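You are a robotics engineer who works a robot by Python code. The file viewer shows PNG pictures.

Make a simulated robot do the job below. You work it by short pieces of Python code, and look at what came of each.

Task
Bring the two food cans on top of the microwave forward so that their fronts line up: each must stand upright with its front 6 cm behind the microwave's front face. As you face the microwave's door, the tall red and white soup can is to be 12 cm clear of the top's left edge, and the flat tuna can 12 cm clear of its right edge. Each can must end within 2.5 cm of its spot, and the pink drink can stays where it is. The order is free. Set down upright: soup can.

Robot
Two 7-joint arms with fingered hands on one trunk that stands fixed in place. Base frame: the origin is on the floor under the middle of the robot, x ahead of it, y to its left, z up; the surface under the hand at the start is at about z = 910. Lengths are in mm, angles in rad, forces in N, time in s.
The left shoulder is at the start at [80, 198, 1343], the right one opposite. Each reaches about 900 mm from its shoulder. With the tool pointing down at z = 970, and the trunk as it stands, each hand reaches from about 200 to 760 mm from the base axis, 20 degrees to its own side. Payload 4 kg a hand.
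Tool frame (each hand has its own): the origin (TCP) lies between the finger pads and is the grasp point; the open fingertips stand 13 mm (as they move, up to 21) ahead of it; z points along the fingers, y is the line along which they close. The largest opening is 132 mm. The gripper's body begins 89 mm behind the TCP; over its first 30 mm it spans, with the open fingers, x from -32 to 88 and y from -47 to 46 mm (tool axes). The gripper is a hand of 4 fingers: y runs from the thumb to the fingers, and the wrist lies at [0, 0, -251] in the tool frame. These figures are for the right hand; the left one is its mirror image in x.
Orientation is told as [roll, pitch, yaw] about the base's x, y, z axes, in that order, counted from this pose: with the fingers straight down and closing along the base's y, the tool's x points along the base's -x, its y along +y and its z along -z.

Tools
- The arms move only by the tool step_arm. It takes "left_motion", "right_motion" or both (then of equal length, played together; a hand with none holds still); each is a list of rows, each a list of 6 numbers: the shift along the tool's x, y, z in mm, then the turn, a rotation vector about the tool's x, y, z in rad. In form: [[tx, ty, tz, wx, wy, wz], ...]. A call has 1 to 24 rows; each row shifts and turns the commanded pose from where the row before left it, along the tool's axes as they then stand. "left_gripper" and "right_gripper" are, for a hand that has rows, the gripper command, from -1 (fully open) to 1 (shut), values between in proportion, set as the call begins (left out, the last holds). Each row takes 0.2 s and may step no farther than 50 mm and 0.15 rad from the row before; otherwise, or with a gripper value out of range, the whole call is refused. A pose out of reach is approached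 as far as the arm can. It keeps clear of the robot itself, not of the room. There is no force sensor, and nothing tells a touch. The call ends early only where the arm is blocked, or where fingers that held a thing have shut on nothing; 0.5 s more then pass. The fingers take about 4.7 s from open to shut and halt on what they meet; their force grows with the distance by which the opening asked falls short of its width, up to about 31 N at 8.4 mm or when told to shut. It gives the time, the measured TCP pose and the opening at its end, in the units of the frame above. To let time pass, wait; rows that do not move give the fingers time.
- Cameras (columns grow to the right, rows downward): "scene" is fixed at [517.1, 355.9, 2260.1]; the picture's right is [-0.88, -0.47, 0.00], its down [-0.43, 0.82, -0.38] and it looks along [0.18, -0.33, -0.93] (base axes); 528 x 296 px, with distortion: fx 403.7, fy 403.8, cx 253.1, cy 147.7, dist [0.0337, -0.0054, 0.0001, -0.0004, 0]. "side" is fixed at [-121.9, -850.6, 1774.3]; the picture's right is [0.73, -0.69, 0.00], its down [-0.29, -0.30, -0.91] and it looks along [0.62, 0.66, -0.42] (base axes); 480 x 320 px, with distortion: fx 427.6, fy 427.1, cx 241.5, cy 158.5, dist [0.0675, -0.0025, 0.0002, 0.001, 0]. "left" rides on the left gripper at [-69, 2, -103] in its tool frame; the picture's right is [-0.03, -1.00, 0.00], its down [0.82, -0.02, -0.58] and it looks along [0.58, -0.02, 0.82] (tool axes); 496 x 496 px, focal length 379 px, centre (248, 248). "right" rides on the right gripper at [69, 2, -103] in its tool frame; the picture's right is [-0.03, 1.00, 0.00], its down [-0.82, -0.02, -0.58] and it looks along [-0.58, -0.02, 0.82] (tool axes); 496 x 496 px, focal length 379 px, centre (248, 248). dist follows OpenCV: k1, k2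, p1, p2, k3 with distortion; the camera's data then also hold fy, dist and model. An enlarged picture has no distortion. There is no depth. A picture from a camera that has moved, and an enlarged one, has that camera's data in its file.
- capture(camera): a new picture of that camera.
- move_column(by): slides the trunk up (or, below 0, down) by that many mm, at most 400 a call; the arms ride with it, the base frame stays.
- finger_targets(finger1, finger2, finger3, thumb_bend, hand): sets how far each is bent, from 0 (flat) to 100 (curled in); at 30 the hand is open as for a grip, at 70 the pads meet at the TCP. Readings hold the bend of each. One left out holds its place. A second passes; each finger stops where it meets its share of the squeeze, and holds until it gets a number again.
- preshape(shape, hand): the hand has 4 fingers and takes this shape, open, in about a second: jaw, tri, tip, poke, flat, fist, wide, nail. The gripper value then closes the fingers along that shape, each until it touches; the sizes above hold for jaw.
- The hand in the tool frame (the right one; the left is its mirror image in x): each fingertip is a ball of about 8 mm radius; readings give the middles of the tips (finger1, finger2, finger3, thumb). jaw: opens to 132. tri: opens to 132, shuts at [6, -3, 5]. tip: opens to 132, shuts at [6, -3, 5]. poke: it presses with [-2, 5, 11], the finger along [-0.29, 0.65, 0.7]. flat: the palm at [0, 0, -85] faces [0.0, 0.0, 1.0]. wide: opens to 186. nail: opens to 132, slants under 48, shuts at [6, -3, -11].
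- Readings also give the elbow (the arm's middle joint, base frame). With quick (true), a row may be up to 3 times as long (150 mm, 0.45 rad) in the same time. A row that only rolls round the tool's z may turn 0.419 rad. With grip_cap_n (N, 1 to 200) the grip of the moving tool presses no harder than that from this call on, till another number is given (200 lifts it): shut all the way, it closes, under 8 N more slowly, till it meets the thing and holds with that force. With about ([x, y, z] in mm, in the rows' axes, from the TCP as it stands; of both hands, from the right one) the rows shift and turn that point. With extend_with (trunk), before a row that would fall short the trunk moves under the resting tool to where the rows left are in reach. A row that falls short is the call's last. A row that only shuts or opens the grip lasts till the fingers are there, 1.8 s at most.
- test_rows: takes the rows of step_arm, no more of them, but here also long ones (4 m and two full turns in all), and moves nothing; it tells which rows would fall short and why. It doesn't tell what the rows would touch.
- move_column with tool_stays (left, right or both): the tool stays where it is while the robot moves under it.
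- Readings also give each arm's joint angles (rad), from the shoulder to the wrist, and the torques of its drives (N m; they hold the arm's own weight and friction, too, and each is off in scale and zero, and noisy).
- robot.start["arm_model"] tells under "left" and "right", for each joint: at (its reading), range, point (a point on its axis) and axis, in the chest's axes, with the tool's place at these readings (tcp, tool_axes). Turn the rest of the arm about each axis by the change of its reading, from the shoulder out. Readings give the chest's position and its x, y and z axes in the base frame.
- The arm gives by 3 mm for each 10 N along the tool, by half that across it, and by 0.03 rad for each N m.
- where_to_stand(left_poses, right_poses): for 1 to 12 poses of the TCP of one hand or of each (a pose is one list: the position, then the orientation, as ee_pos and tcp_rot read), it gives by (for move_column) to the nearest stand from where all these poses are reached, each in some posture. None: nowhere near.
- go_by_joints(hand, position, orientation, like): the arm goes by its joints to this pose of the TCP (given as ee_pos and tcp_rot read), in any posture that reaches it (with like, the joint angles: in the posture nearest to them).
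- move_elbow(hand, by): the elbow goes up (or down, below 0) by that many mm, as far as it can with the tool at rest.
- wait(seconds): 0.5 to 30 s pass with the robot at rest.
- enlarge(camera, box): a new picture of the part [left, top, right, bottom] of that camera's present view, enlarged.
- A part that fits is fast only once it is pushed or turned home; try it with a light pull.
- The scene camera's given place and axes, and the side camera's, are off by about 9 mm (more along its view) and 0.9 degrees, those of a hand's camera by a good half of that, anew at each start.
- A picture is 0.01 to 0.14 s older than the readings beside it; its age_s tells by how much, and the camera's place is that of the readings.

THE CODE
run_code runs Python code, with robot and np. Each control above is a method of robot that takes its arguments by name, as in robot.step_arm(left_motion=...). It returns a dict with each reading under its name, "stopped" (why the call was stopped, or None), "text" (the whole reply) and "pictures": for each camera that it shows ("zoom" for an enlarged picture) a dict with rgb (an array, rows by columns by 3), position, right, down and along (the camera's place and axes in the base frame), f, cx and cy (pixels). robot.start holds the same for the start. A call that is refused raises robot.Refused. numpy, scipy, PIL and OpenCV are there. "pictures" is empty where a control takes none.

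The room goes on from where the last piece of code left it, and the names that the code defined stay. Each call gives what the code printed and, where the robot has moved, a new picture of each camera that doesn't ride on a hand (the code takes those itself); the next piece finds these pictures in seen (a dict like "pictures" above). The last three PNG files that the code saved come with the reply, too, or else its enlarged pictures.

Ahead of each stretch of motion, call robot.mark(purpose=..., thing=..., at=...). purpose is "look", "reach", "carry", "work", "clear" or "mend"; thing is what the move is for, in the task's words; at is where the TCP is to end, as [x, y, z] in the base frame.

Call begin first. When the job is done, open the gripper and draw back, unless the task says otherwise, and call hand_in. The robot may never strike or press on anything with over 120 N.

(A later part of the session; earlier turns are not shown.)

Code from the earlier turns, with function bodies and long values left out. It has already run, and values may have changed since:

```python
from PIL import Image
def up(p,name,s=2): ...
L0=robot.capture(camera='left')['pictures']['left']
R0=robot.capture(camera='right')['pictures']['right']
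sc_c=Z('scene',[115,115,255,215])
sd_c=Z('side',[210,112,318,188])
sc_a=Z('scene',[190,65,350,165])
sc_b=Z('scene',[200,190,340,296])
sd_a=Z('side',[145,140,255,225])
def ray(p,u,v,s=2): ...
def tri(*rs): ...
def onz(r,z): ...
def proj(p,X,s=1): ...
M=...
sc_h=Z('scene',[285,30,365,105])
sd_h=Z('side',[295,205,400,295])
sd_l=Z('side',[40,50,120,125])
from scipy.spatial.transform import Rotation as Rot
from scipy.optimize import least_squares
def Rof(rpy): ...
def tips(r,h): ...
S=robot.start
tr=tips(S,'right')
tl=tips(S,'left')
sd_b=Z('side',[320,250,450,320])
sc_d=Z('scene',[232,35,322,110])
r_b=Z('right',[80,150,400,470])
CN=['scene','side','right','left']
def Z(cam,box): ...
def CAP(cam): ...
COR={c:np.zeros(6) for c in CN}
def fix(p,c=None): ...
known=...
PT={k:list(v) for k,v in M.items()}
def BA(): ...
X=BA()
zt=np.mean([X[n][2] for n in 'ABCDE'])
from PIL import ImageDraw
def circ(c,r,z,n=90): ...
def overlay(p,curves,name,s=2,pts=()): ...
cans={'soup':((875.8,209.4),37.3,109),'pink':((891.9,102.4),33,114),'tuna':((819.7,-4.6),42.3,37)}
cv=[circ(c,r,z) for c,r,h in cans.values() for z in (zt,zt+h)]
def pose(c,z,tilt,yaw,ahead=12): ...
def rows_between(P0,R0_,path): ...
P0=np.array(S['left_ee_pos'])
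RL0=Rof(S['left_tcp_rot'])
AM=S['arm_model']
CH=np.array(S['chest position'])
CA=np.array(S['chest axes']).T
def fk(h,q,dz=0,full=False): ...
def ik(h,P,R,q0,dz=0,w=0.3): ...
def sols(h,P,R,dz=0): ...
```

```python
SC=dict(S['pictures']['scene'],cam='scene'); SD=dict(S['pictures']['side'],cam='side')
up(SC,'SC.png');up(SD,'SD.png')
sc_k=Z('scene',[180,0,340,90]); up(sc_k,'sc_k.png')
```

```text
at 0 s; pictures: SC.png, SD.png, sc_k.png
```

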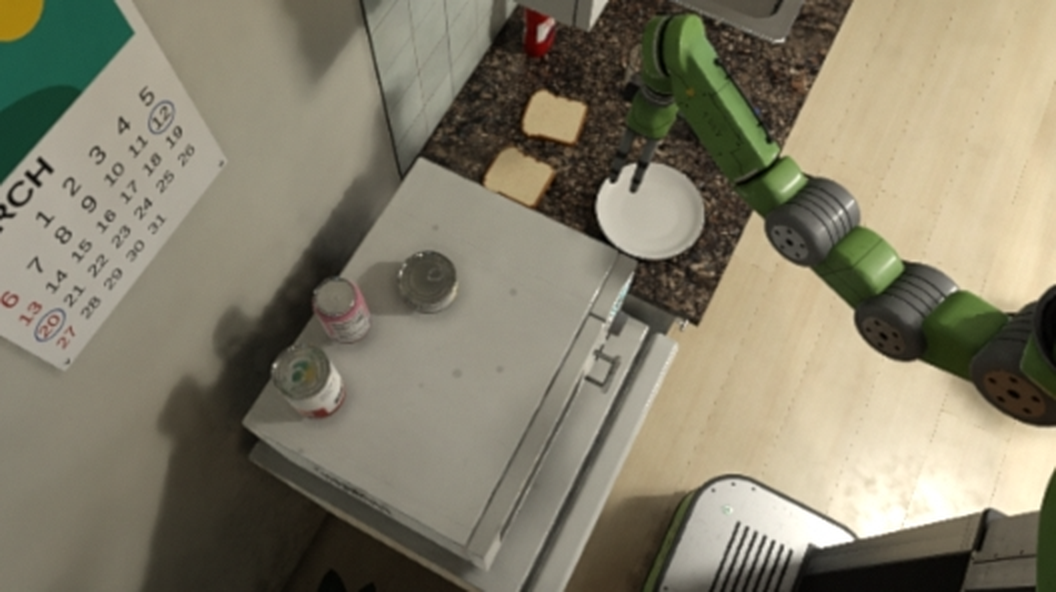

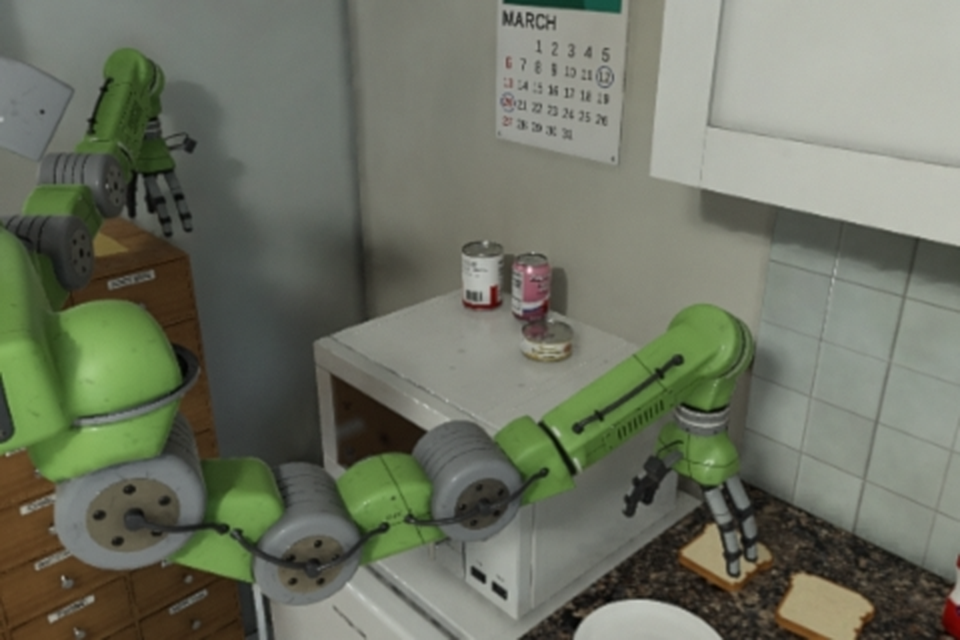

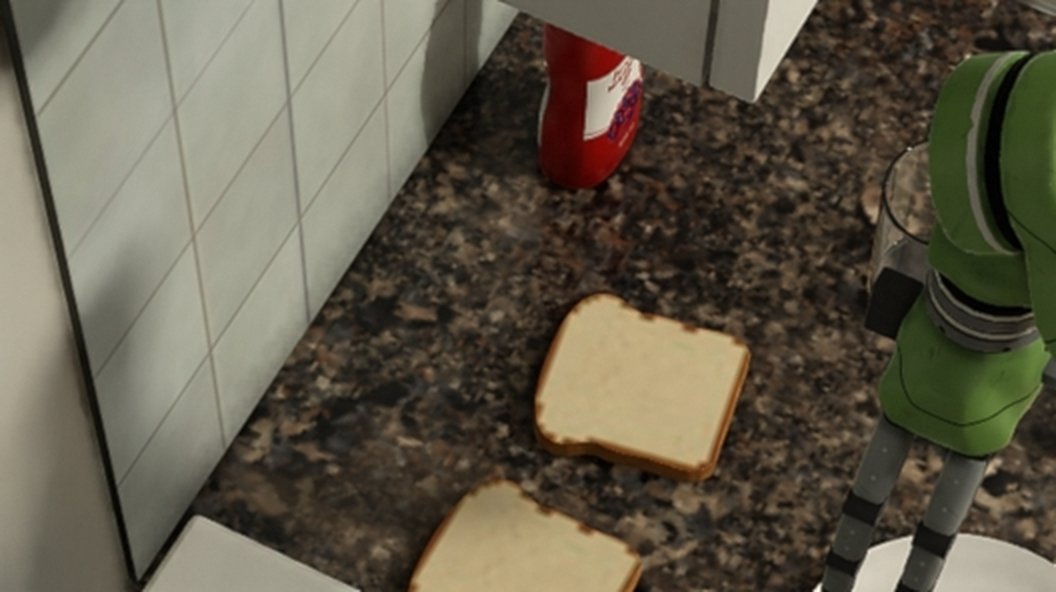

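```python
print('cabinet',tri(ray(fix(sc_k),755,101),ray(fix(SD),651,176)))
FL=Rot.from_rotvec([0,0,np.pi]).as_matrix()
def gp(c,z,t,y,ahead=12):
    P,rpy=pose(c,z,t,y,ahead); return P,Rof(rpy)@FL
qs=np.array([0.1,1.1,.3,.6,2.6,1.7,1.1])
for dz in(0,-60):
  for t in(38,42,46,50,55):
    for y in(-10,-15,-20,-25):
        q,e=ik('left',*gp(cans['soup'][0],1214,t,y),qs,dz,0.1); print(dz,t,y,q,round(e,1))
for t in(26,28,30,32,34):
    q,e=ik('left',*gp(cans['tuna'][0],1160,t,-12),qs,0,0.1); print(t,q,round(e,1))
```

```text
cabinet (array([ 718.88, -252.47, 1500.87]), [0.5, 0.5])
0 38 -10 [0.06 1.49 0.02 0.4  2.86 1.5  0.9 ] 0.0
0 38 -15 [ 0.08  1.54 -0.21  0.65  2.86  1.6   0.78] 7.3
0 38 -20 [ 0.09  1.51 -0.21  0.72  2.86  1.67  0.68] 18.2
0 38 -25 [ 0.09  1.5  -0.21  0.76  2.86  1.73  0.58] 29.4
0 42 -10 [0.07 1.28 0.2  0.53 2.86 1.53 0.89] 0.0
0 42 -15 [ 0.08  1.44 -0.21  0.84  2.86  1.64  0.78] 8.0
0 42 -20 [ 0.09  1.42 -0.21  0.88  2.86  1.69  0.68] 21.1
0 42 -25 [ 0.09  1.42 -0.21  0.9   2.86  1.75  0.59] 34.0
0 46 -10 [0.07 1.21 0.09 0.8  2.86 1.57 0.89] 0.0
0 46 -15 [ 0.08  1.35 -0.21  1.    2.86  1.64  0.79] 12.8
0 46 -20 [ 0.09  1.35 -0.21  1.02  2.86  1.7   0.7 ] 27.3
0 46 -25 [ 0.09  1.35 -0.21  1.03  2.86  1.75  0.61] 41.3
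0 50 -10 [ 0.07  1.27 -0.21  1.11  2.86  1.57  0.9 ] 3.6
0 50 -15 [ 0.08  1.27 -0.21  1.12  2.86  1.63  0.82] 19.7
0 50 -20 [ 0.08  1.28 -0.21  1.13  2.86  1.68  0.73] 35.3
0 50 -25 [ 0.09  1.29 -0.21  1.13  2.86  1.74  0.64] 50.2
0 55 -10 [ 0.06  1.19 -0.21  1.24  2.86  1.52  0.94] 12.4
0 55 -15 [ 0.07  1.19 -0.21  1.25  2.86  1.58  0.86] 29.8
0 55 -20 [ 0.07  1.21 -0.21  1.25  2.86  1.65  0.77] 46.6
0 55 -25 [ 0.08  1.22 -0.21  1.25  2.86  1.71  0.68] 62.7
-60 38 -10 [ 0.06  1.78 -0.21  0.34  2.86  1.49  0.91] 4.1
-60 38 -15 [ 0.08  1.7  -0.21  0.5   2.86  1.61  0.78] 9.8
-60 38 -20 [ 0.09  1.65 -0.21  0.6   2.86  1.69  0.67] 18.8
-60 38 -25 [ 0.1   1.63 -0.21  0.66  2.86  1.76  0.57] 29.0
-60 42 -10 [0.07 1.47 0.12 0.44 2.84 1.57 0.88] 0.0
-60 42 -15 [ 0.08  1.59 -0.21  0.71  2.86  1.66  0.77] 5.7
-60 42 -20 [ 0.09  1.56 -0.21  0.77  2.86  1.73  0.67] 18.1
-60 42 -25 [ 0.1   1.55 -0.21  0.81  2.86  1.79  0.57] 30.6
-60 46 -10 [0.07 1.3  0.25 0.56 2.85 1.58 0.88] 0.0
-60 46 -15 [ 0.09  1.49 -0.21  0.9   2.86  1.69  0.77] 7.6
-60 46 -20 [ 0.09  1.48 -0.21  0.93  2.86  1.75  0.68] 21.9
-60 46 -25 [ 0.1   1.48 -0.21  0.95  2.86  1.8   0.59] 35.8
-60 50 -10 [0.08 1.23 0.17 0.8  2.86 1.6  0.89] 0.0
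-60 50 -15 [ 0.09  1.4  -0.21  1.05  2.86  1.69  0.79] 12.8
-60 50 -20 [ 0.09  1.4  -0.21  1.06  2.86  1.74  0.7 ] 28.4
-60 50 -25 [ 0.1   1.41 -0.21  1.07  2.86  1.8   0.61] 43.4
-60 55 -10 [ 0.08  1.31 -0.21  1.18  2.86  1.6   0.9 ] 4.5
-60 55 -15 [ 0.08  1.31 -0.21  1.19  2.86  1.66  0.82] 21.8
-60 55 -20 [ 0.09  1.32 -0.21  1.2   2.86  1.72  0.74] 38.6
-60 55 -25 [ 0.09  1.34 -0.21  1.2   2.86  1.78  0.65] 54.8
26 [-0.28  1.65 -0.21  0.33  2.65  1.55  1.18] 5.4
28 [-0.28  1.53 -0.06  0.35  2.64  1.58  1.17] 0.0
30 [-0.28  1.35  0.12  0.43  2.61  1.64  1.15] 0.0
32 [-0.28  1.25  0.2   0.5   2.6   1.66  1.14] 0.0
34 [-0.28  1.17  0.26  0.56  2.6   1.67  1.13] 0.0
at 0 s; pictures: none, as the robot has not moved
```

```python
def Rp(t,y,roll=np.pi): return Rof([0,-np.radians(t),np.radians(y)])@Rot.from_rotvec([0,0,roll]).as_matrix()
def bez(Ps,s):
    Ps=[np.array(p,float) for p in Ps]
    while len(Ps)>1: Ps=[a*(1-s)+b*s for a,b in zip(Ps,Ps[1:])]
    return Ps[0]
def ease(n): 
    u=np.arange(1,n+1)/n; return 0.5-0.5*np.cos(np.pi*u)
TS,YS=42,-6
Gs,Rs=gp(cans['soup'][0],1211,TS,YS)
fw=np.array([np.cos(np.radians(YS)),np.sin(np.radians(YS)),0]); UP=np.array([0,0,1.])
Pre=Gs-80*fw+45*UP
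w=np.r_[.6,np.ones(22),.6]; a=np.cumsum(w)/w.sum()
path1=[(bez([P0,[600,540,1310],Pre-90*fw+[0,50,50],Pre],s),Rp(TS*b,YS*b,np.pi*b)) for s,b in zip(ease(24),a)]
rows1=rows_between(P0,RL0,path1)
print(np.linalg.norm(np.array(rows1)[:,:3],axis=1).max(),np.linalg.norm(np.array(rows1)[:,3:],axis=1).max())
q=np.array(S['left_joint angles'])
for P,R in path1:
    q,e=ik('left',P,R,q); pts=fk('left',q,0,True)[2]; print(P.round(),q,round(e,1),pts[2].round(),pts[3].round())
print(robot.test_rows(left_motion=rows1)['text'])
tgtS=np.array([564+60+37.3,294-120-37.3]); tgtT=np.array([564+60+42.3,-192.5+120+42.3])
Ts,_=gp(tgtS,1211,TS,YS)
Gt,Rt=gp(cans['tuna'][0],1160,30,-12); Tt,_=gp(tgtT,1160,30,-12)
allp=path1[1::2]+[(Gs,Rs),(Gs+25*UP-10*fw,Rs),(Ts+25*UP,Rs),(Ts,Rs),(Ts+90*UP-30*fw,Rs),(Gt+[-50,10,60],Rt),(Gt,Rt),(Gt+[-10,0,25],Rt),(Tt+25*UP,Rt),(Tt,Rt),(Tt+[-80,0,120],Rt)]
print(robot.test_rows(left_motion=rows_between(P0,RL0,allp))['text'])
# chest of drawers: top edge seen by left camera, corner seen by side camera
o,d1=ray(L0,60,232,1);_,d2=ray(L0,450,240,1); n=np.cross(d1,d2); o2,d=ray(fix(SD),188,255); print('chest corner',o2+d*((o-o2)@n)/(d@n))
```

```text
40.03696561187022 0.143442531886204
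[ 489.  661. 1284.] [ 0.85  1.71 -0.04  0.4   1.86  2.86  2.49] 0.0 [ 190.  323. 1366.] [ 297.  446. 1419.]
[ 493.  656. 1285.] [0.85 1.6  0.16 0.34 1.89 2.86 2.36] 0.0 [ 191.  324. 1348.] [ 295.  444. 1414.]
[ 500.  648. 1286.] [0.84 1.52 0.29 0.3  1.92 2.86 2.25] 0.0 [ 192.  324. 1334.] [ 294.  439. 1410.]
[ 510.  636. 1288.] [0.83 1.45 0.41 0.27 1.95 2.85 2.14] 0.0 [ 193.  321. 1323.] [ 295.  432. 1405.]
[ 522.  620. 1291.] [0.81 1.38 0.52 0.25 1.98 2.84 2.05] 0.0 [ 194.  317. 1312.] [ 296.  423. 1400.]
[ 536.  601. 1293.] [0.78 1.32 0.62 0.24 2.01 2.83 1.96] 0.0 [ 196.  312. 1301.] [ 299.  412. 1395.]
[ 552.  577. 1296.] [0.74 1.25 0.72 0.24 2.04 2.83 1.88] 0.0 [ 199.  305. 1291.] [ 303.  400. 1389.]
[ 569.  550. 1299.] [0.69 1.19 0.8  0.24 2.07 2.81 1.81] 0.0 [ 201.  297. 1281.] [ 307.  385. 1383.]
[ 588.  519. 1301.] [0.63 1.13 0.87 0.26 2.09 2.8  1.74] 0.0 [ 203.  288. 1272.] [ 313.  369. 1375.]
[ 607.  486. 1302.] [0.57 1.08 0.92 0.29 2.12 2.78 1.69] 0.0 [ 205.  278. 1264.] [ 320.  353. 1367.]
[ 627.  452. 1303.] [0.51 1.03 0.95 0.33 2.15 2.74 1.65] 0.0 [ 207.  268. 1257.] [ 328.  336. 1358.]
[ 647.  417. 1303.] [0.44 1.   0.96 0.38 2.18 2.7  1.61] 0.0 [ 208.  258. 1253.] [ 336.  318. 1350.]
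[ 666.  383. 1302.] [0.37 0.98 0.95 0.43 2.22 2.64 1.58] 0.0 [ 210.  249. 1249.] [ 345.  301. 1342.]
[ 685.  351. 1300.] [0.31 0.96 0.93 0.48 2.26 2.57 1.55] 0.0 [ 212.  240. 1247.] [ 353.  285. 1334.]
[ 703.  321. 1296.] [0.25 0.96 0.89 0.52 2.31 2.49 1.52] 0.0 [ 213.  232. 1247.] [ 360.  270. 1328.]
[ 719.  296. 1293.] [0.2  0.96 0.86 0.55 2.36 2.41 1.48] 0.0 [ 215.  225. 1246.] [ 366.  256. 1322.]
[ 735.  274. 1288.] [0.16 0.96 0.83 0.57 2.4  2.33 1.43] 0.0 [ 216.  220. 1246.] [ 370.  245. 1316.]
[ 748.  257. 1283.] [0.13 0.95 0.8  0.59 2.45 2.25 1.37] 0.0 [ 216.  216. 1246.] [ 374.  236. 1311.]
[ 760.  243. 1279.] [0.1  0.95 0.78 0.6  2.49 2.17 1.3 ] 0.0 [ 216.  212. 1245.] [ 376.  229. 1305.]
[ 770.  233. 1274.] [0.09 0.93 0.76 0.62 2.53 2.1  1.21] 0.0 [ 215.  210. 1243.] [ 376.  224. 1300.]
[ 778.  226. 1270.] [0.08 0.92 0.76 0.63 2.56 2.04 1.11] 0.0 [ 213.  208. 1241.] [ 376.  221. 1293.]
[ 784.  222. 1267.] [0.07 0.89 0.76 0.65 2.59 1.99 1.01] 0.0 [ 211.  207. 1238.] [ 375.  219. 1286.]
[ 787.  219. 1266.] [0.07 0.86 0.77 0.67 2.62 1.94 0.89] 0.0 [ 207.  207. 1234.] [ 372.  219. 1279.]
[ 788.  219. 1265.] [0.07 0.84 0.78 0.68 2.64 1.92 0.82] 0.0 [ 205.  207. 1231.] [ 371.  219. 1275.]
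every row is in reach
left fingertips at the last pose, as now bent (base frame): [[768.0, 145.0, 1249.0], [795.0, 142.0, 1274.0], [811.0, 289.0, 1274.0], [784.0, 292.0, 1250.0]]
every row is in reach
left fingertips at the last pose, as now bent (base frame): [[550.0, -100.0, 1277.0], [580.0, -106.0, 1295.0], [611.0, 38.0, 1295.0], [581.0, 45.0, 1277.0]]
chest corner [ 470.41  522.66 1254.02]
at 0 s; pictures: scene, side
```

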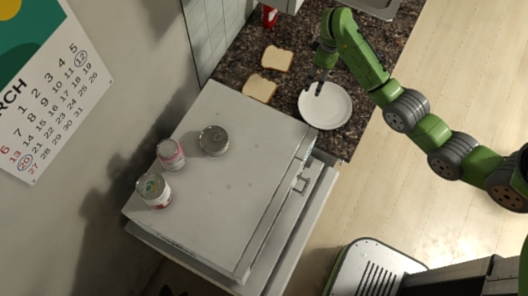

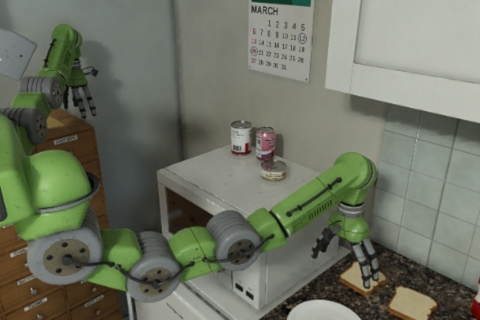

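```python
wv=np.r_[.4,.8,np.ones(16),.9,.8,.65,.5,.35,.2]; sv=np.cumsum(wv)/wv.sum()
path1=[(bez([P0,[590,620,1370],Pre-100*fw+[0,50,50],Pre],s),Rp(TS*b,YS*b,np.pi*b)) for s,b in zip(sv,a)]
rows1=rows_between(P0,RL0,path1)
print(np.linalg.norm(np.array(rows1)[:,:3],axis=1).round())
TP=np.array([[x,y,13] for x in(-18,18) for y in(-74,74)])
q=np.array(S['left_joint angles'])
for P,R in path1:
    q,e=ik('left',P,R,q); T=P+TP@R.T; print(P.round(),q,round(e,1),'tips minx',T[:,0].min().round(),'minz',(T[:,2].min()-8).round(),'wrist',(P-251*R[:,2]).round())
print(robot.test_rows(left_motion=rows1)['text'])
print(robot.test_rows(left_motion=rows_between(P0,RL0,path1[1::2]+allp[12:]))['text'])
```

```text
[ 8. 17. 22. 23. 25. 26. 28. 29. 31. 31. 32. 32. 32. 32. 31. 30. 28. 27.
 22. 18. 14. 10.  7.  4.]
[ 494.  660. 1288.] [ 0.85  1.87 -0.21  0.34  2.06  2.64  2.69] 0.1 tips minx 470.0 minz 1267.0 wrist [ 489.  660. 1539.]
[ 506.  652. 1297.] [ 0.83  1.87 -0.18  0.32  2.1   2.62  2.59] 0.0 tips minx 472.0 minz 1274.0 wrist [ 493.  652. 1548.]
[ 520.  639. 1306.] [ 0.81  1.8  -0.03  0.26  2.13  2.62  2.48] 0.0 tips minx 478.0 minz 1282.0 wrist [ 500.  640. 1556.]
[ 535.  623. 1314.] [0.78 1.72 0.14 0.2  2.15 2.62 2.38] 0.0 tips minx 485.0 minz 1287.0 wrist [ 507.  624. 1563.]
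[ 550.  604. 1320.] [0.75 1.64 0.3  0.15 2.17 2.62 2.28] 0.0 tips minx 494.0 minz 1291.0 wrist [ 514.  605. 1568.]
[ 565.  583. 1324.] [0.72 1.56 0.44 0.11 2.19 2.62 2.19] 0.0 tips minx 503.0 minz 1292.0 wrist [ 520.  584. 1571.]
[ 579.  559. 1327.] [0.68 1.48 0.57 0.09 2.21 2.61 2.1 ] 0.0 tips minx 514.0 minz 1292.0 wrist [ 527.  560. 1573.]
[ 594.  533. 1328.] [0.64 1.4  0.69 0.07 2.24 2.6  2.02] 0.0 tips minx 526.0 minz 1291.0 wrist [ 534.  535. 1572.]
[ 608.  506. 1329.] [0.59 1.33 0.79 0.07 2.26 2.59 1.95] 0.0 tips minx 539.0 minz 1288.0 wrist [ 541.  509. 1570.]
[ 623.  479. 1328.] [0.55 1.26 0.88 0.08 2.28 2.57 1.88] 0.0 tips minx 554.0 minz 1285.0 wrist [ 548.  482. 1567.]
[ 638.  450. 1326.] [0.49 1.19 0.95 0.11 2.31 2.54 1.81] 0.0 tips minx 571.0 minz 1280.0 wrist [ 555.  454. 1563.]
[ 652.  422. 1323.] [0.44 1.13 1.   0.13 2.34 2.5  1.75] 0.0 tips minx 587.0 minz 1276.0 wrist [ 562.  426. 1557.]
[ 667.  393. 1319.] [0.39 1.07 1.04 0.17 2.37 2.46 1.7 ] 0.0 tips minx 602.0 minz 1269.0 wrist [ 569.  399. 1550.]
[ 681.  365. 1314.] [0.34 1.02 1.06 0.2  2.4  2.41 1.64] 0.0 tips minx 618.0 minz 1262.0 wrist [ 577.  372. 1542.]
[ 696.  339. 1309.] [0.29 0.98 1.07 0.24 2.43 2.35 1.59] 0.0 tips minx 635.0 minz 1256.0 wrist [ 584.  346. 1533.]
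[ 710.  314. 1303.] [0.24 0.95 1.07 0.27 2.46 2.28 1.53] 0.0 tips minx 654.0 minz 1249.0 wrist [ 592.  322. 1524.]
[ 725.  290. 1296.] [0.19 0.93 1.06 0.3  2.49 2.21 1.48] 0.0 tips minx 674.0 minz 1242.0 wrist [ 599.  299. 1513.]
[ 739.  269. 1289.] [0.15 0.91 1.04 0.32 2.53 2.13 1.41] 0.0 tips minx 695.0 minz 1237.0 wrist [ 607.  279. 1503.]
[ 752.  252. 1283.] [0.12 0.9  1.02 0.34 2.56 2.06 1.34] 0.0 tips minx 715.0 minz 1232.0 wrist [ 613.  264. 1492.]
[ 764.  239. 1277.] [0.1  0.88 1.   0.35 2.6  1.99 1.25] 0.0 tips minx 735.0 minz 1229.0 wrist [ 619.  252. 1482.]
[ 773.  230. 1273.] [0.08 0.86 0.99 0.37 2.63 1.92 1.16] 0.0 tips minx 753.0 minz 1229.0 wrist [ 622.  244. 1472.]
[ 780.  224. 1269.] [0.08 0.84 0.99 0.38 2.66 1.87 1.05] 0.0 tips minx 769.0 minz 1230.0 wrist [ 623.  239. 1464.]
[ 785.  220. 1266.] [0.07 0.81 1.   0.4  2.68 1.82 0.94] 0.0 tips minx 777.0 minz 1233.0 wrist [ 622.  237. 1456.]
[ 788.  219. 1265.] [0.07 0.8  1.   0.41 2.7  1.79 0.87] 0.0 tips minx 776.0 minz 1235.0 wrist [ 621.  236. 1451.]
every row is in reach
left fingertips at the last pose, as now bent (base frame): [[768.0, 145.0, 1249.0], [795.0, 142.0, 1274.0], [810.0, 289.0, 1274.0], [784.0, 292.0, 1250.0]]
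every row is in reach
left fingertips at the last pose, as now bent (base frame): [[550.0, -100.0, 1277.0], [580.0, -106.0, 1295.0], [611.0, 38.0, 1295.0], [581.0, 45.0, 1277.0]]
at 0 s; pictures: scene, side
```

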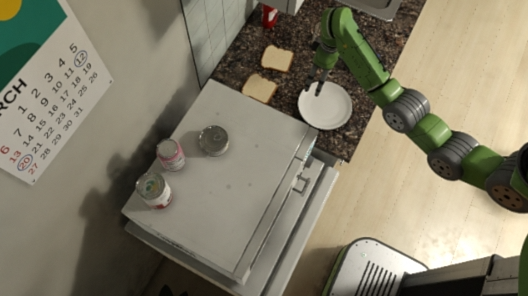

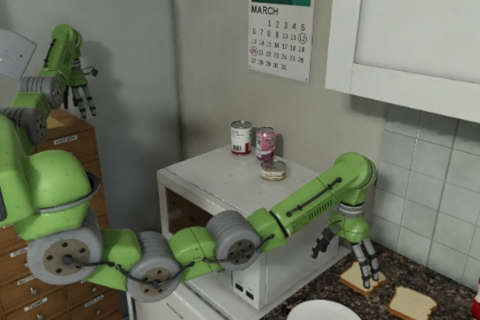

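```python
robot.mark(purpose='reach',thing='soup can',at=[float(v) for v in Gs])
r=robot.step_arm(left_motion=rows1,left_gripper=1-94/66)
print(r['text'])
CMD=path1[-1]
def curves(): return [circ(c,r_,z) for c,r_,h in cans.values() for z in (zt,zt+h)]
L1=CAP('left'); overlay(L1,curves(),'L1.png',pts=tips(r,'left'))
sc1=Z('scene',[115,125,255,230]); overlay(sc1,curves(),'sc1.png',pts=tips(r,'left'))
sd1=Z('side',[185,95,305,185]); overlay(sd1,curves(),'sd1.png',pts=tips(r,'left'))
print(tips(r,'left'))
```

```text
clock: 5.9
left_ee_pos: [785.2, 216.0, 1265.9]
left_tcp_rot: [0.001, 0.733, 3.031]
left_opening: 91.3
left_shape: jaw
left_bend: [42.0, 42.0, 42.0, 43.0]
left_fingertips: [[-18.2, 55.0, 5.2], [17.7, 55.4, 4.8], [18.5, -55.4, 5.6], [-18.5, -55.2, 5.2]]
left_joint angles: [0.072, 0.826, 0.857, 0.639, 2.632, 1.939, 0.81]
left_joint torques: [0.24, 18.57, 12.88, 6.46, 0.16, -0.4, -0.04]
left_elbow: [368.4, 216.6, 1275.7]
right_ee_pos: [644.9, -403.5, 1104.4]
right_tcp_rot: [0.0, 0.002, 0.0]
right_opening: 131.9
right_shape: jaw
right_bend: [30.0, 30.0, 30.0, 30.0]
right_fingertips: [[18.5, 74.8, 5.0], [-17.9, 73.8, 5.1], [-18.1, -74.3, 5.1], [18.3, -74.5, 5.3]]
right_joint angles: [0.351, 0.949, 0.525, 0.555, 1.955, 2.744, 0.033]
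right_joint torques: [-0.01, 18.88, 12.43, 7.76, -0.07, 0.1, 0.09]
right_elbow: [367.3, -302.5, 1254.9]
left joints allow a turn about the tool's z of: [3.84, -2.269]
trunk travel left (down, up): [-752.0, 88.0]
chest position: [5.4, -1.7, 1332.5]
chest axes: [[1.0, 0.0, -0.0039], [0.0, 1.0, 0.0006], [0.0039, -0.0006, 1.0]]
[[ 769.11  162.44 1249.9 ]
 [ 795.31  159.13 1274.22]
 [ 808.74  269.12 1274.08]
 [ 781.12  271.99 1249.62]]
at 6 s; pictures: scene, side, L1.png, sc1.png, sd1.png
```

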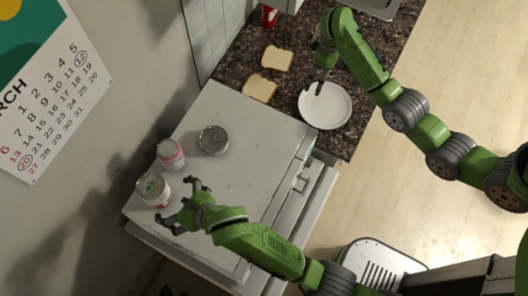

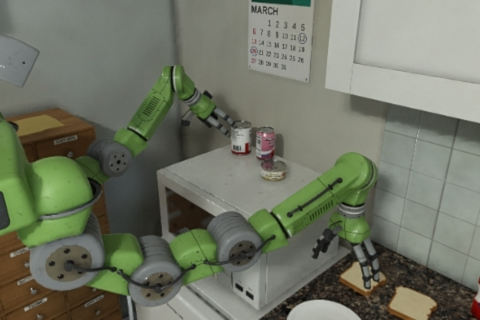

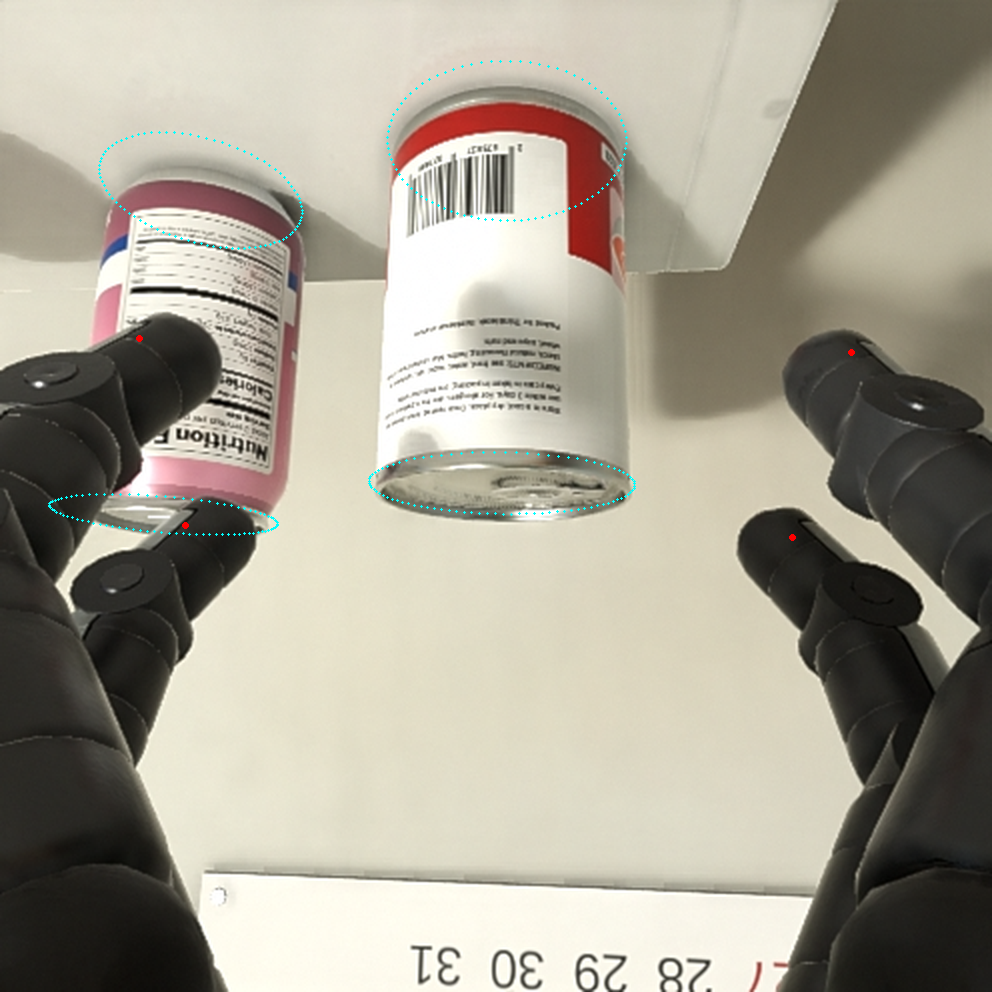

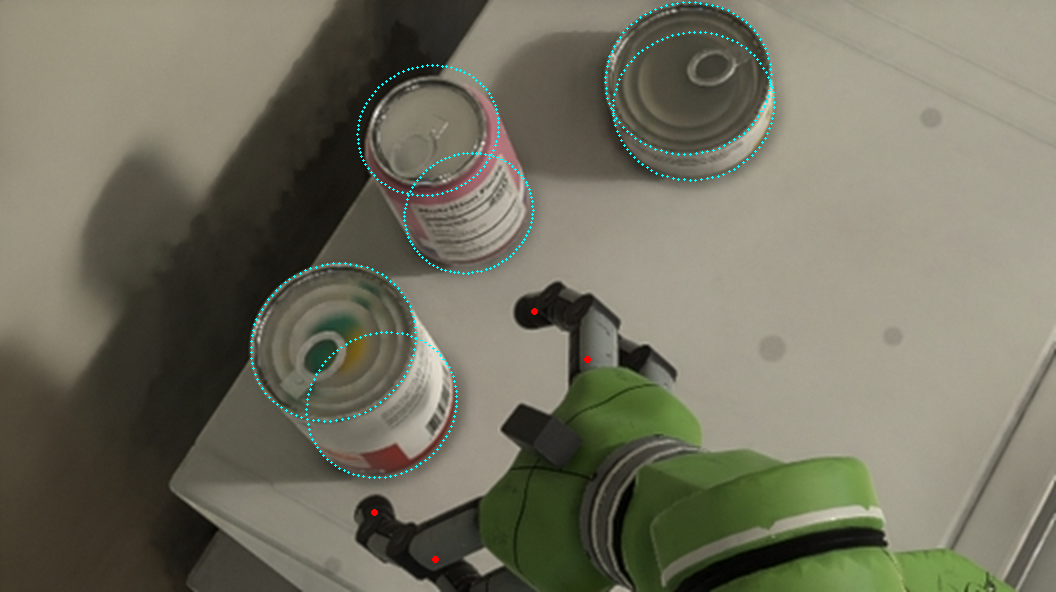

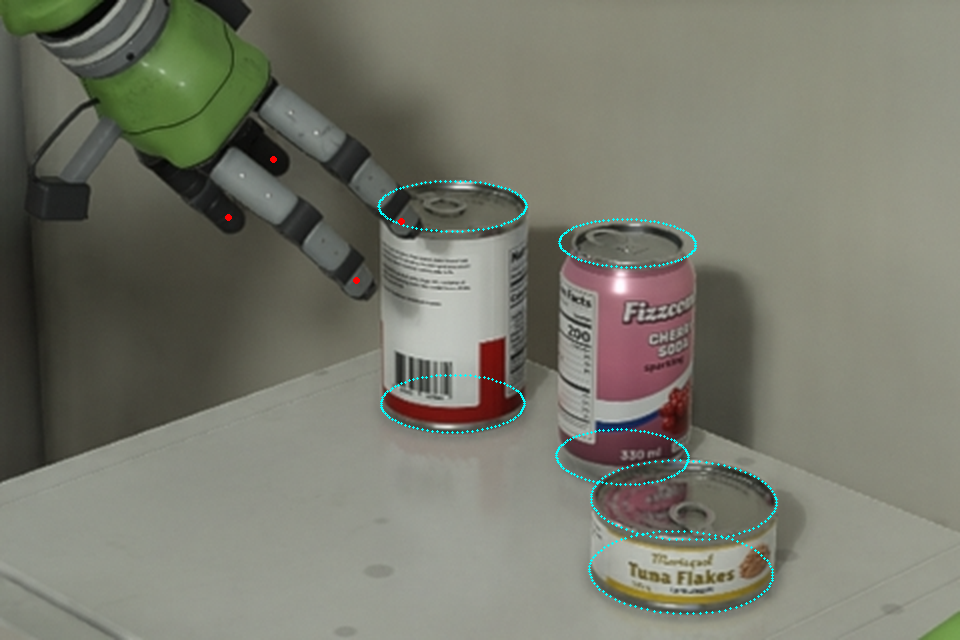

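```python
def cur(r): return np.array(r['left_ee_pos']),Rof(r['left_tcp_rot'])
def slerp(A,B,s): return A@Rot.from_rotvec(s*Rot.from_matrix(A.T@B).as_rotvec()).as_matrix()
def mk(r,ctrl,R,n):
    P,R0_=cur(r); return rows_between(P,R0_,[(bez([P]+list(ctrl),s),slerp(R0_,R,s)) for s in ease(n)])
YS=-9
Gs,Rs=gp(cans['soup'][0],1211,TS,YS,5)
rows=mk(r,[Gs],Rs,9)
t=robot.test_rows(left_motion=rows)['text']; print(t)
if t.startswith('every'):
    robot.mark(purpose='reach',thing='soup can',at=[float(v) for v in Gs])
    r=robot.step_arm(left_motion=rows)
    def show(r): print(r['stopped'],*[f"{k}: {r[k]}" for k in r if k.startswith('left_')],r['chest position'],sep='\n')
    show(r); print(Gs)
    def pics(r,bs=[115,125,255,230],bd=[185,95,305,185]):
        global Lp,scp,sdp
        Lp=CAP('left'); overlay(Lp,curves(),'L1.png',pts=tips(r,'left'))
        scp=Z('scene',bs); overlay(scp,curves(),'sc1.png',pts=tips(r,'left'))
        sdp=Z('side',bd); overlay(sdp,curves(),'sd1.png',pts=tips(r,'left'))
    pics(r)
```

```text
every row is in reach
left fingertips at the last pose, as now bent (base frame): [[855.0, 159.0, 1198.0], [882.0, 155.0, 1223.0], [898.0, 264.0, 1223.0], [872.0, 268.0, 1199.0]]
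None
left_ee_pos: [873.9, 211.4, 1215.3]
left_tcp_rot: [-0.004, 0.727, 2.989]
left_opening: 91.3
left_shape: jaw
left_bend: [42.0, 42.0, 42.0, 43.0]
left_fingertips: [[-18.2, 55.0, 5.2], [17.7, 55.4, 4.8], [18.5, -55.4, 5.6], [-18.5, -55.2, 5.2]]
left_joint angles: [0.063, 1.286, 0.257, 0.449, 2.847, 1.511, 0.927]
left_joint torques: [0.15, 22.56, 14.15, 7.07, 0.3, -0.57, 0.03]
left_elbow: [409.6, 215.5, 1312.1]
[6.0, 0.0, 1329.8]
[ 872.5   209.92 1214.72]
at 8 s; pictures: scene, side, L1.png, sc1.png, sd1.png
```

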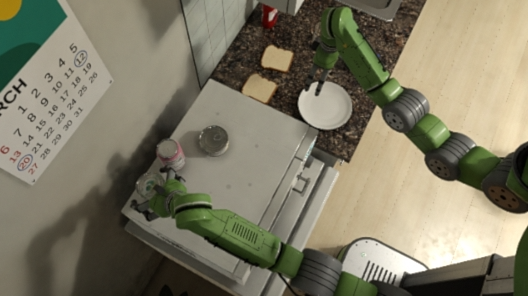

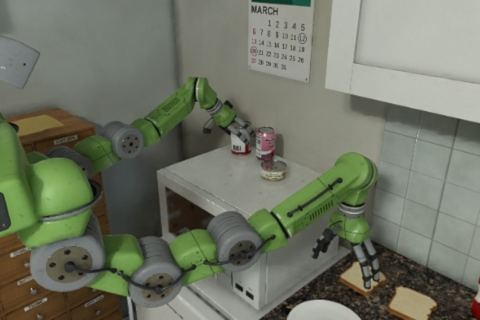

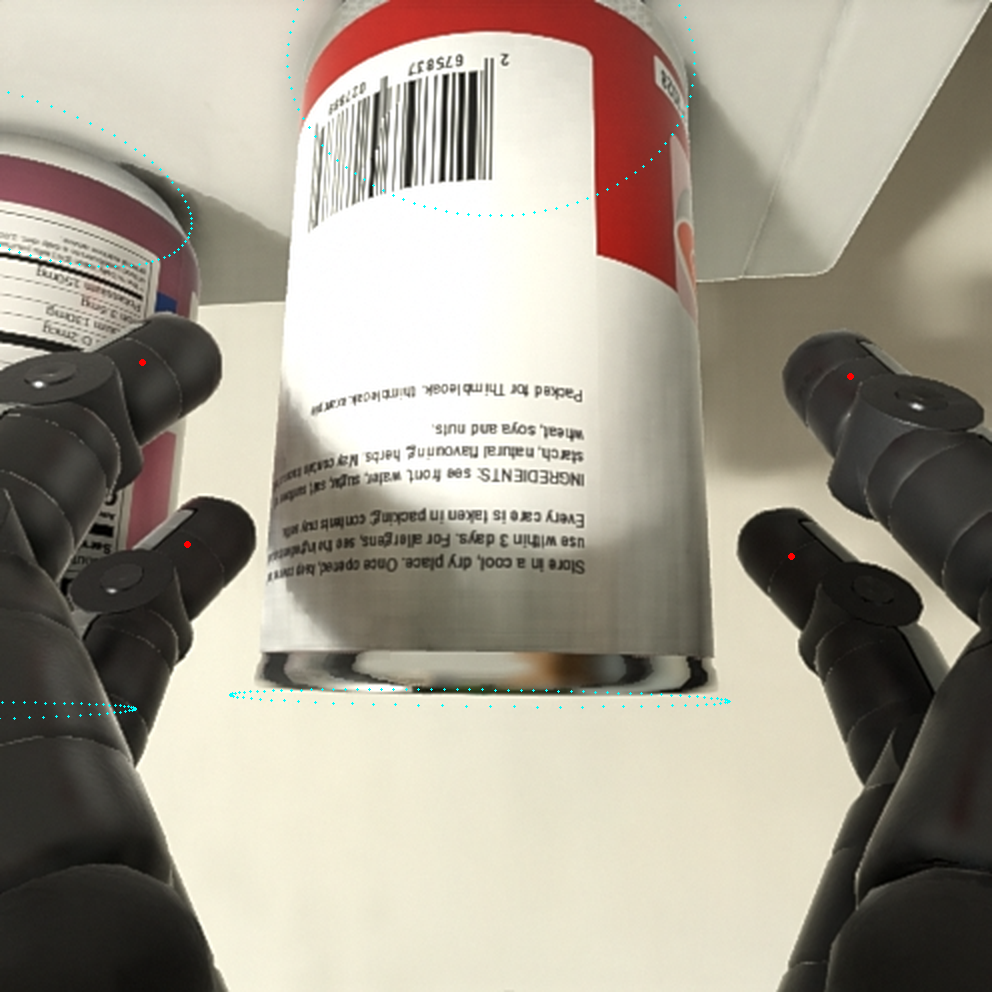

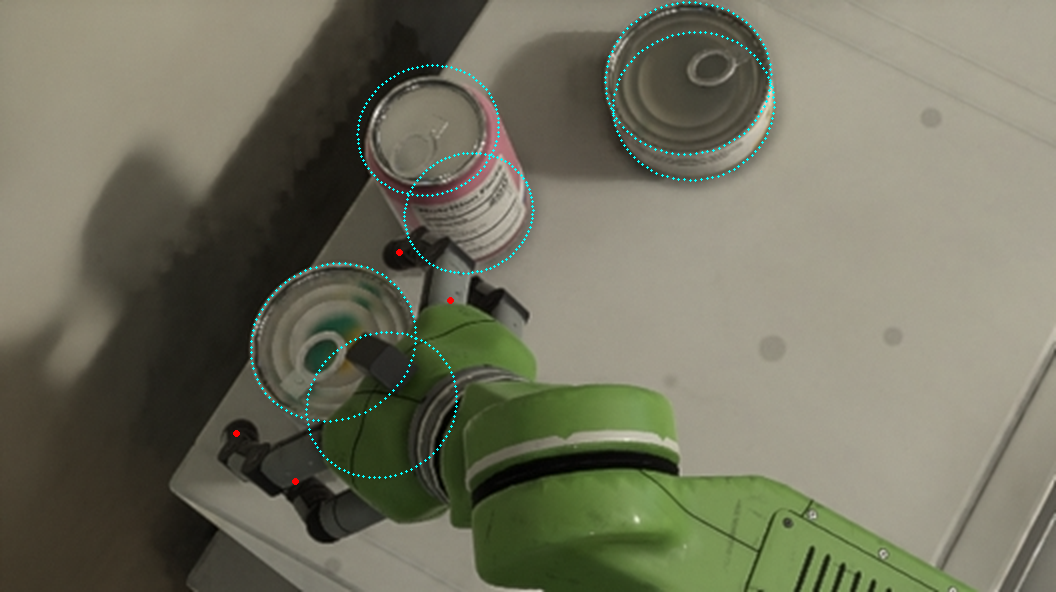

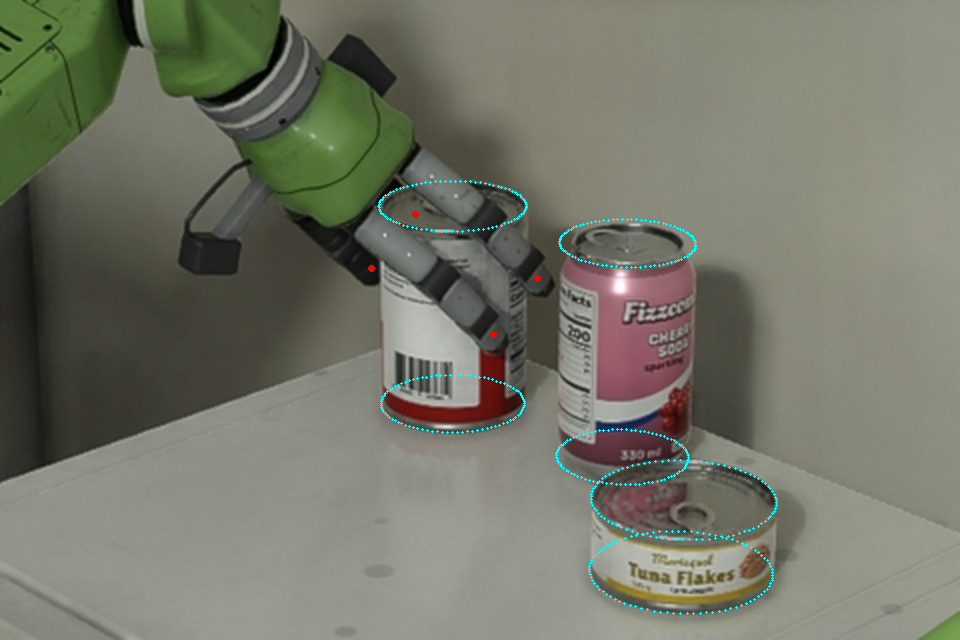

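```python
robot.mark(purpose='reach',thing='soup can',at=[float(v) for v in Gs])
r=robot.step_arm(left_motion=[[0]*6],left_gripper=1)
show(r); rG=r; pics(r)
```

```text
None
left_ee_pos: [874.0, 211.1, 1214.8]
left_tcp_rot: [-0.006, 0.722, 2.986]
left_opening: 61.2
left_shape: jaw
left_bend: [50.0, 50.0, 52.0, 51.0]
left_fingertips: [[-18.0, 42.0, 4.7], [17.9, 41.6, 4.9], [18.2, -37.2, 5.1], [-18.7, -36.9, 3.4]]
left_joint angles: [0.061, 1.293, 0.251, 0.442, 2.845, 1.511, 0.927]
left_joint torques: [-0.67, 22.09, 14.81, 7.71, 0.45, -0.34, 0.02]
left_elbow: [411.3, 216.9, 1316.4]
[6.2, 0.3, 1329.8]
at 11 s; pictures: scene, side, L1.png, sc1.png, sd1.png
```

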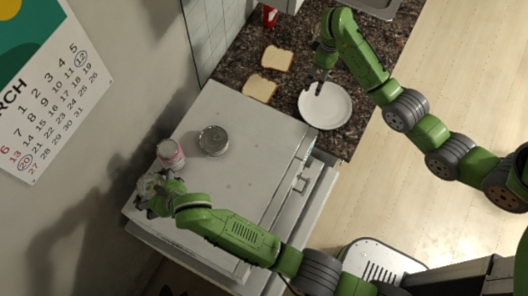

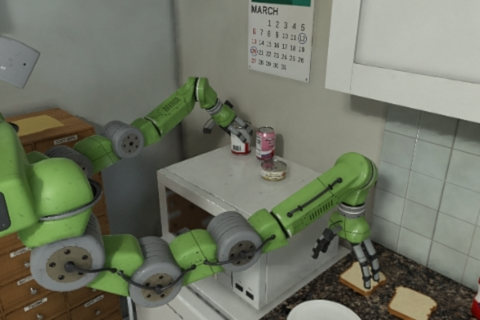

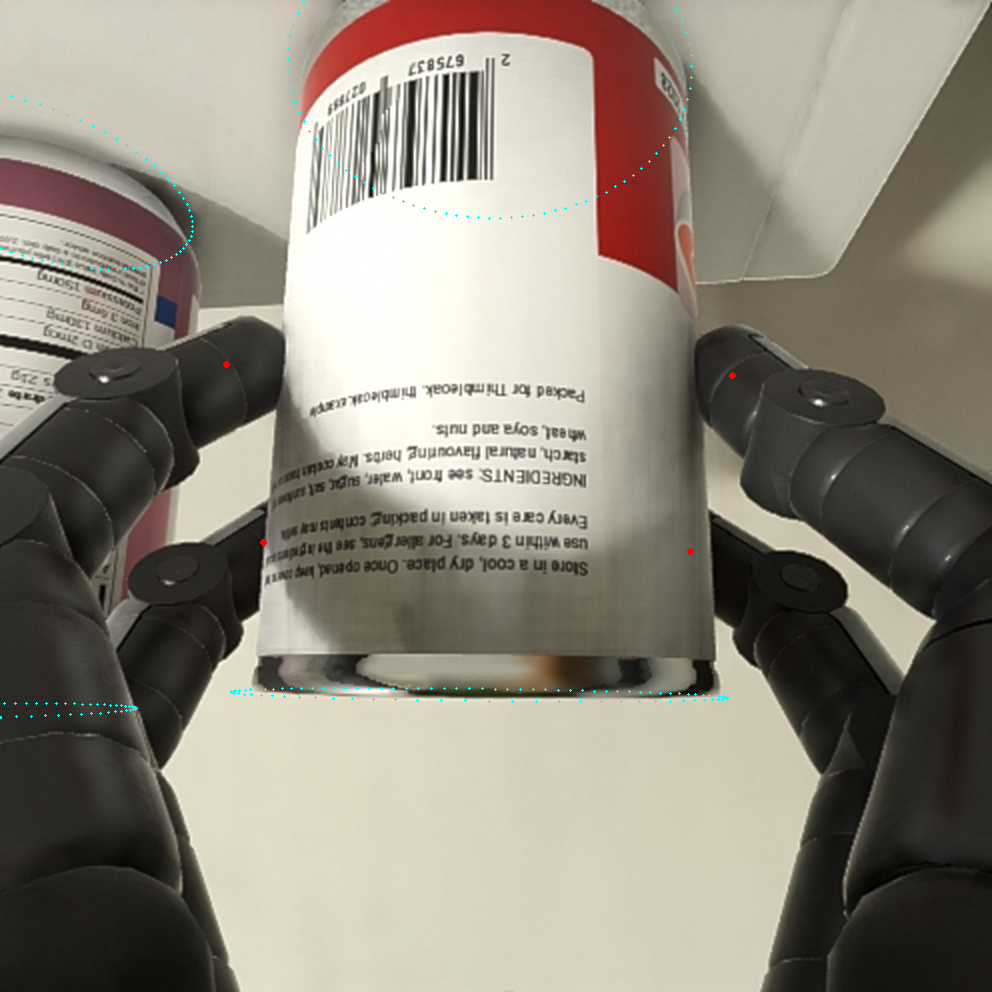

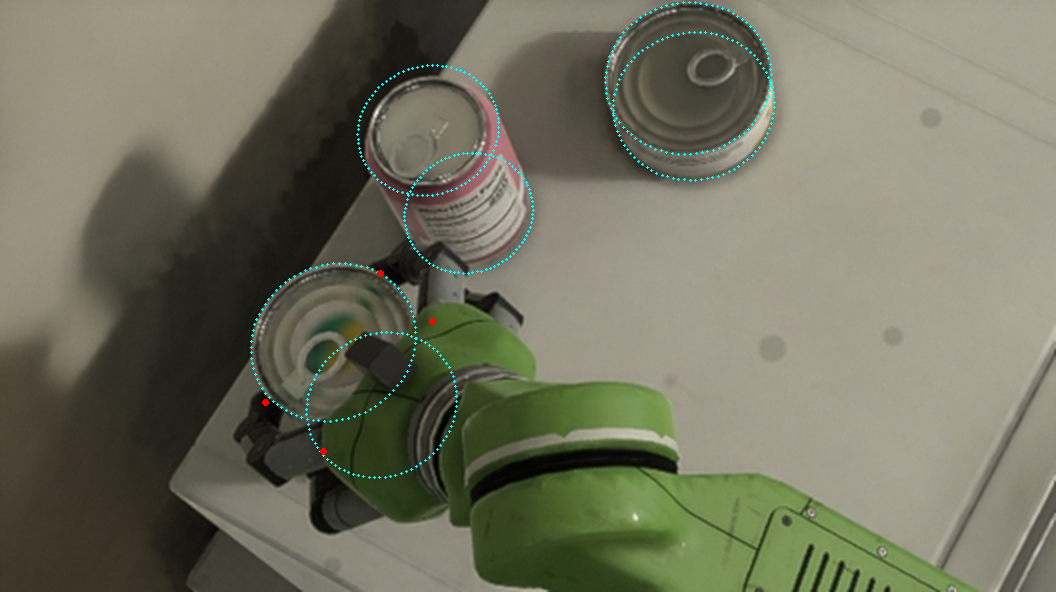

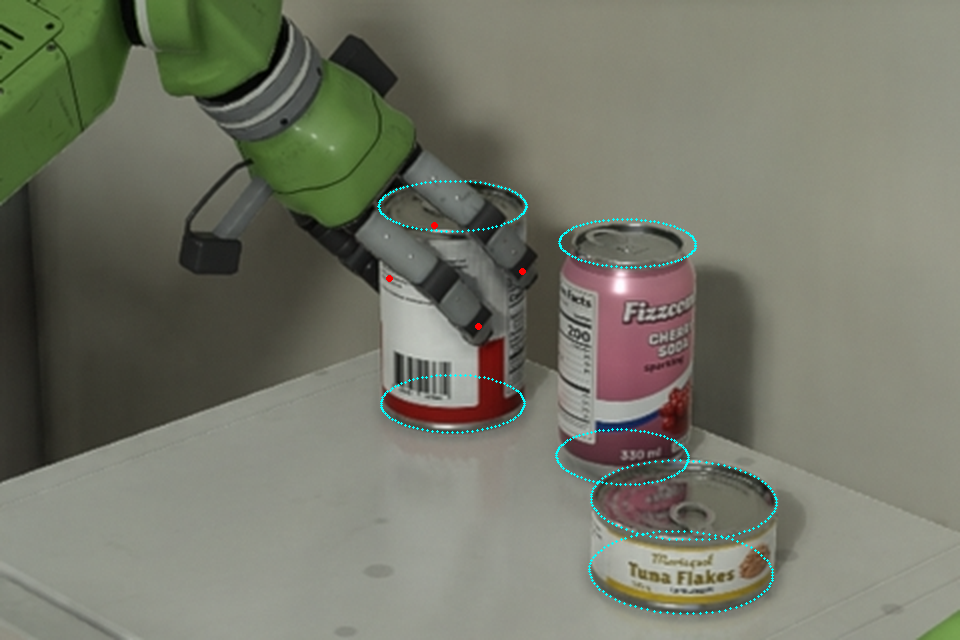

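```python
LG=Lp
PG,RG=cur(rG)
Ts=PG+np.r_[tgtS-np.array(cans['soup'][0]),0]
rows=mk(r,[PG+[-3,2,50],PG+[-110,15,35],Ts+[5,2,45],Ts+[0,0,16]],RG,16)
t=robot.test_rows(left_motion=rows)['text']; print(t)
if t.startswith('every'):
    robot.mark(purpose='carry',thing='soup can',at=[float(v) for v in Ts])
    r=robot.step_arm(left_motion=rows); show(r); print(Ts)
    held=('soup',PG,RG)
    def curves():
        out=[]
        for k,(c,r_,h) in cans.items():
            for z in(zt,zt+h):
                C=circ(c,r_,z)
                if held and k==held[0]:
                    P,R=cur(r); C=P+(C-held[1])@held[2]@R.T
                out.append(C)
        return out
    pics(r,[150,125,300,250],[150,115,290,220])
```

```text
every row is in reach
left fingertips at the last pose, as now bent (base frame): [[643.0, 99.0, 1212.0], [669.0, 96.0, 1236.0], [681.0, 173.0, 1237.0], [653.0, 177.0, 1213.0]]
stopped in row 16 (left hand): the held thing left the tool; the commanded pose is now the measured one
left_ee_pos: [657.1, 138.3, 1239.7]
left_tcp_rot: [-0.013, 0.744, 2.985]
left_opening: 4.5
left_shape: jaw
left_bend: [68.0, 67.0, 69.0, 68.0]
left_fingertips: [[-17.8, 10.8, 4.8], [18.0, 11.5, 4.8], [18.1, -9.9, 4.9], [-16.8, -13.5, 5.7]]
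left_joint angles: [-0.084, 0.264, 1.189, 1.14, 2.316, 2.337, 0.661]
left_joint torques: [-0.3, 9.41, 8.64, 2.81, 0.08, 0.04, -0.03]
left_elbow: [293.2, 180.8, 1183.8]
[3.5, -1.0, 1329.0]
[ 659.5  138.4 1214.8]
at 15 s; pictures: scene, side, L1.png, sc1.png, sd1.png
```

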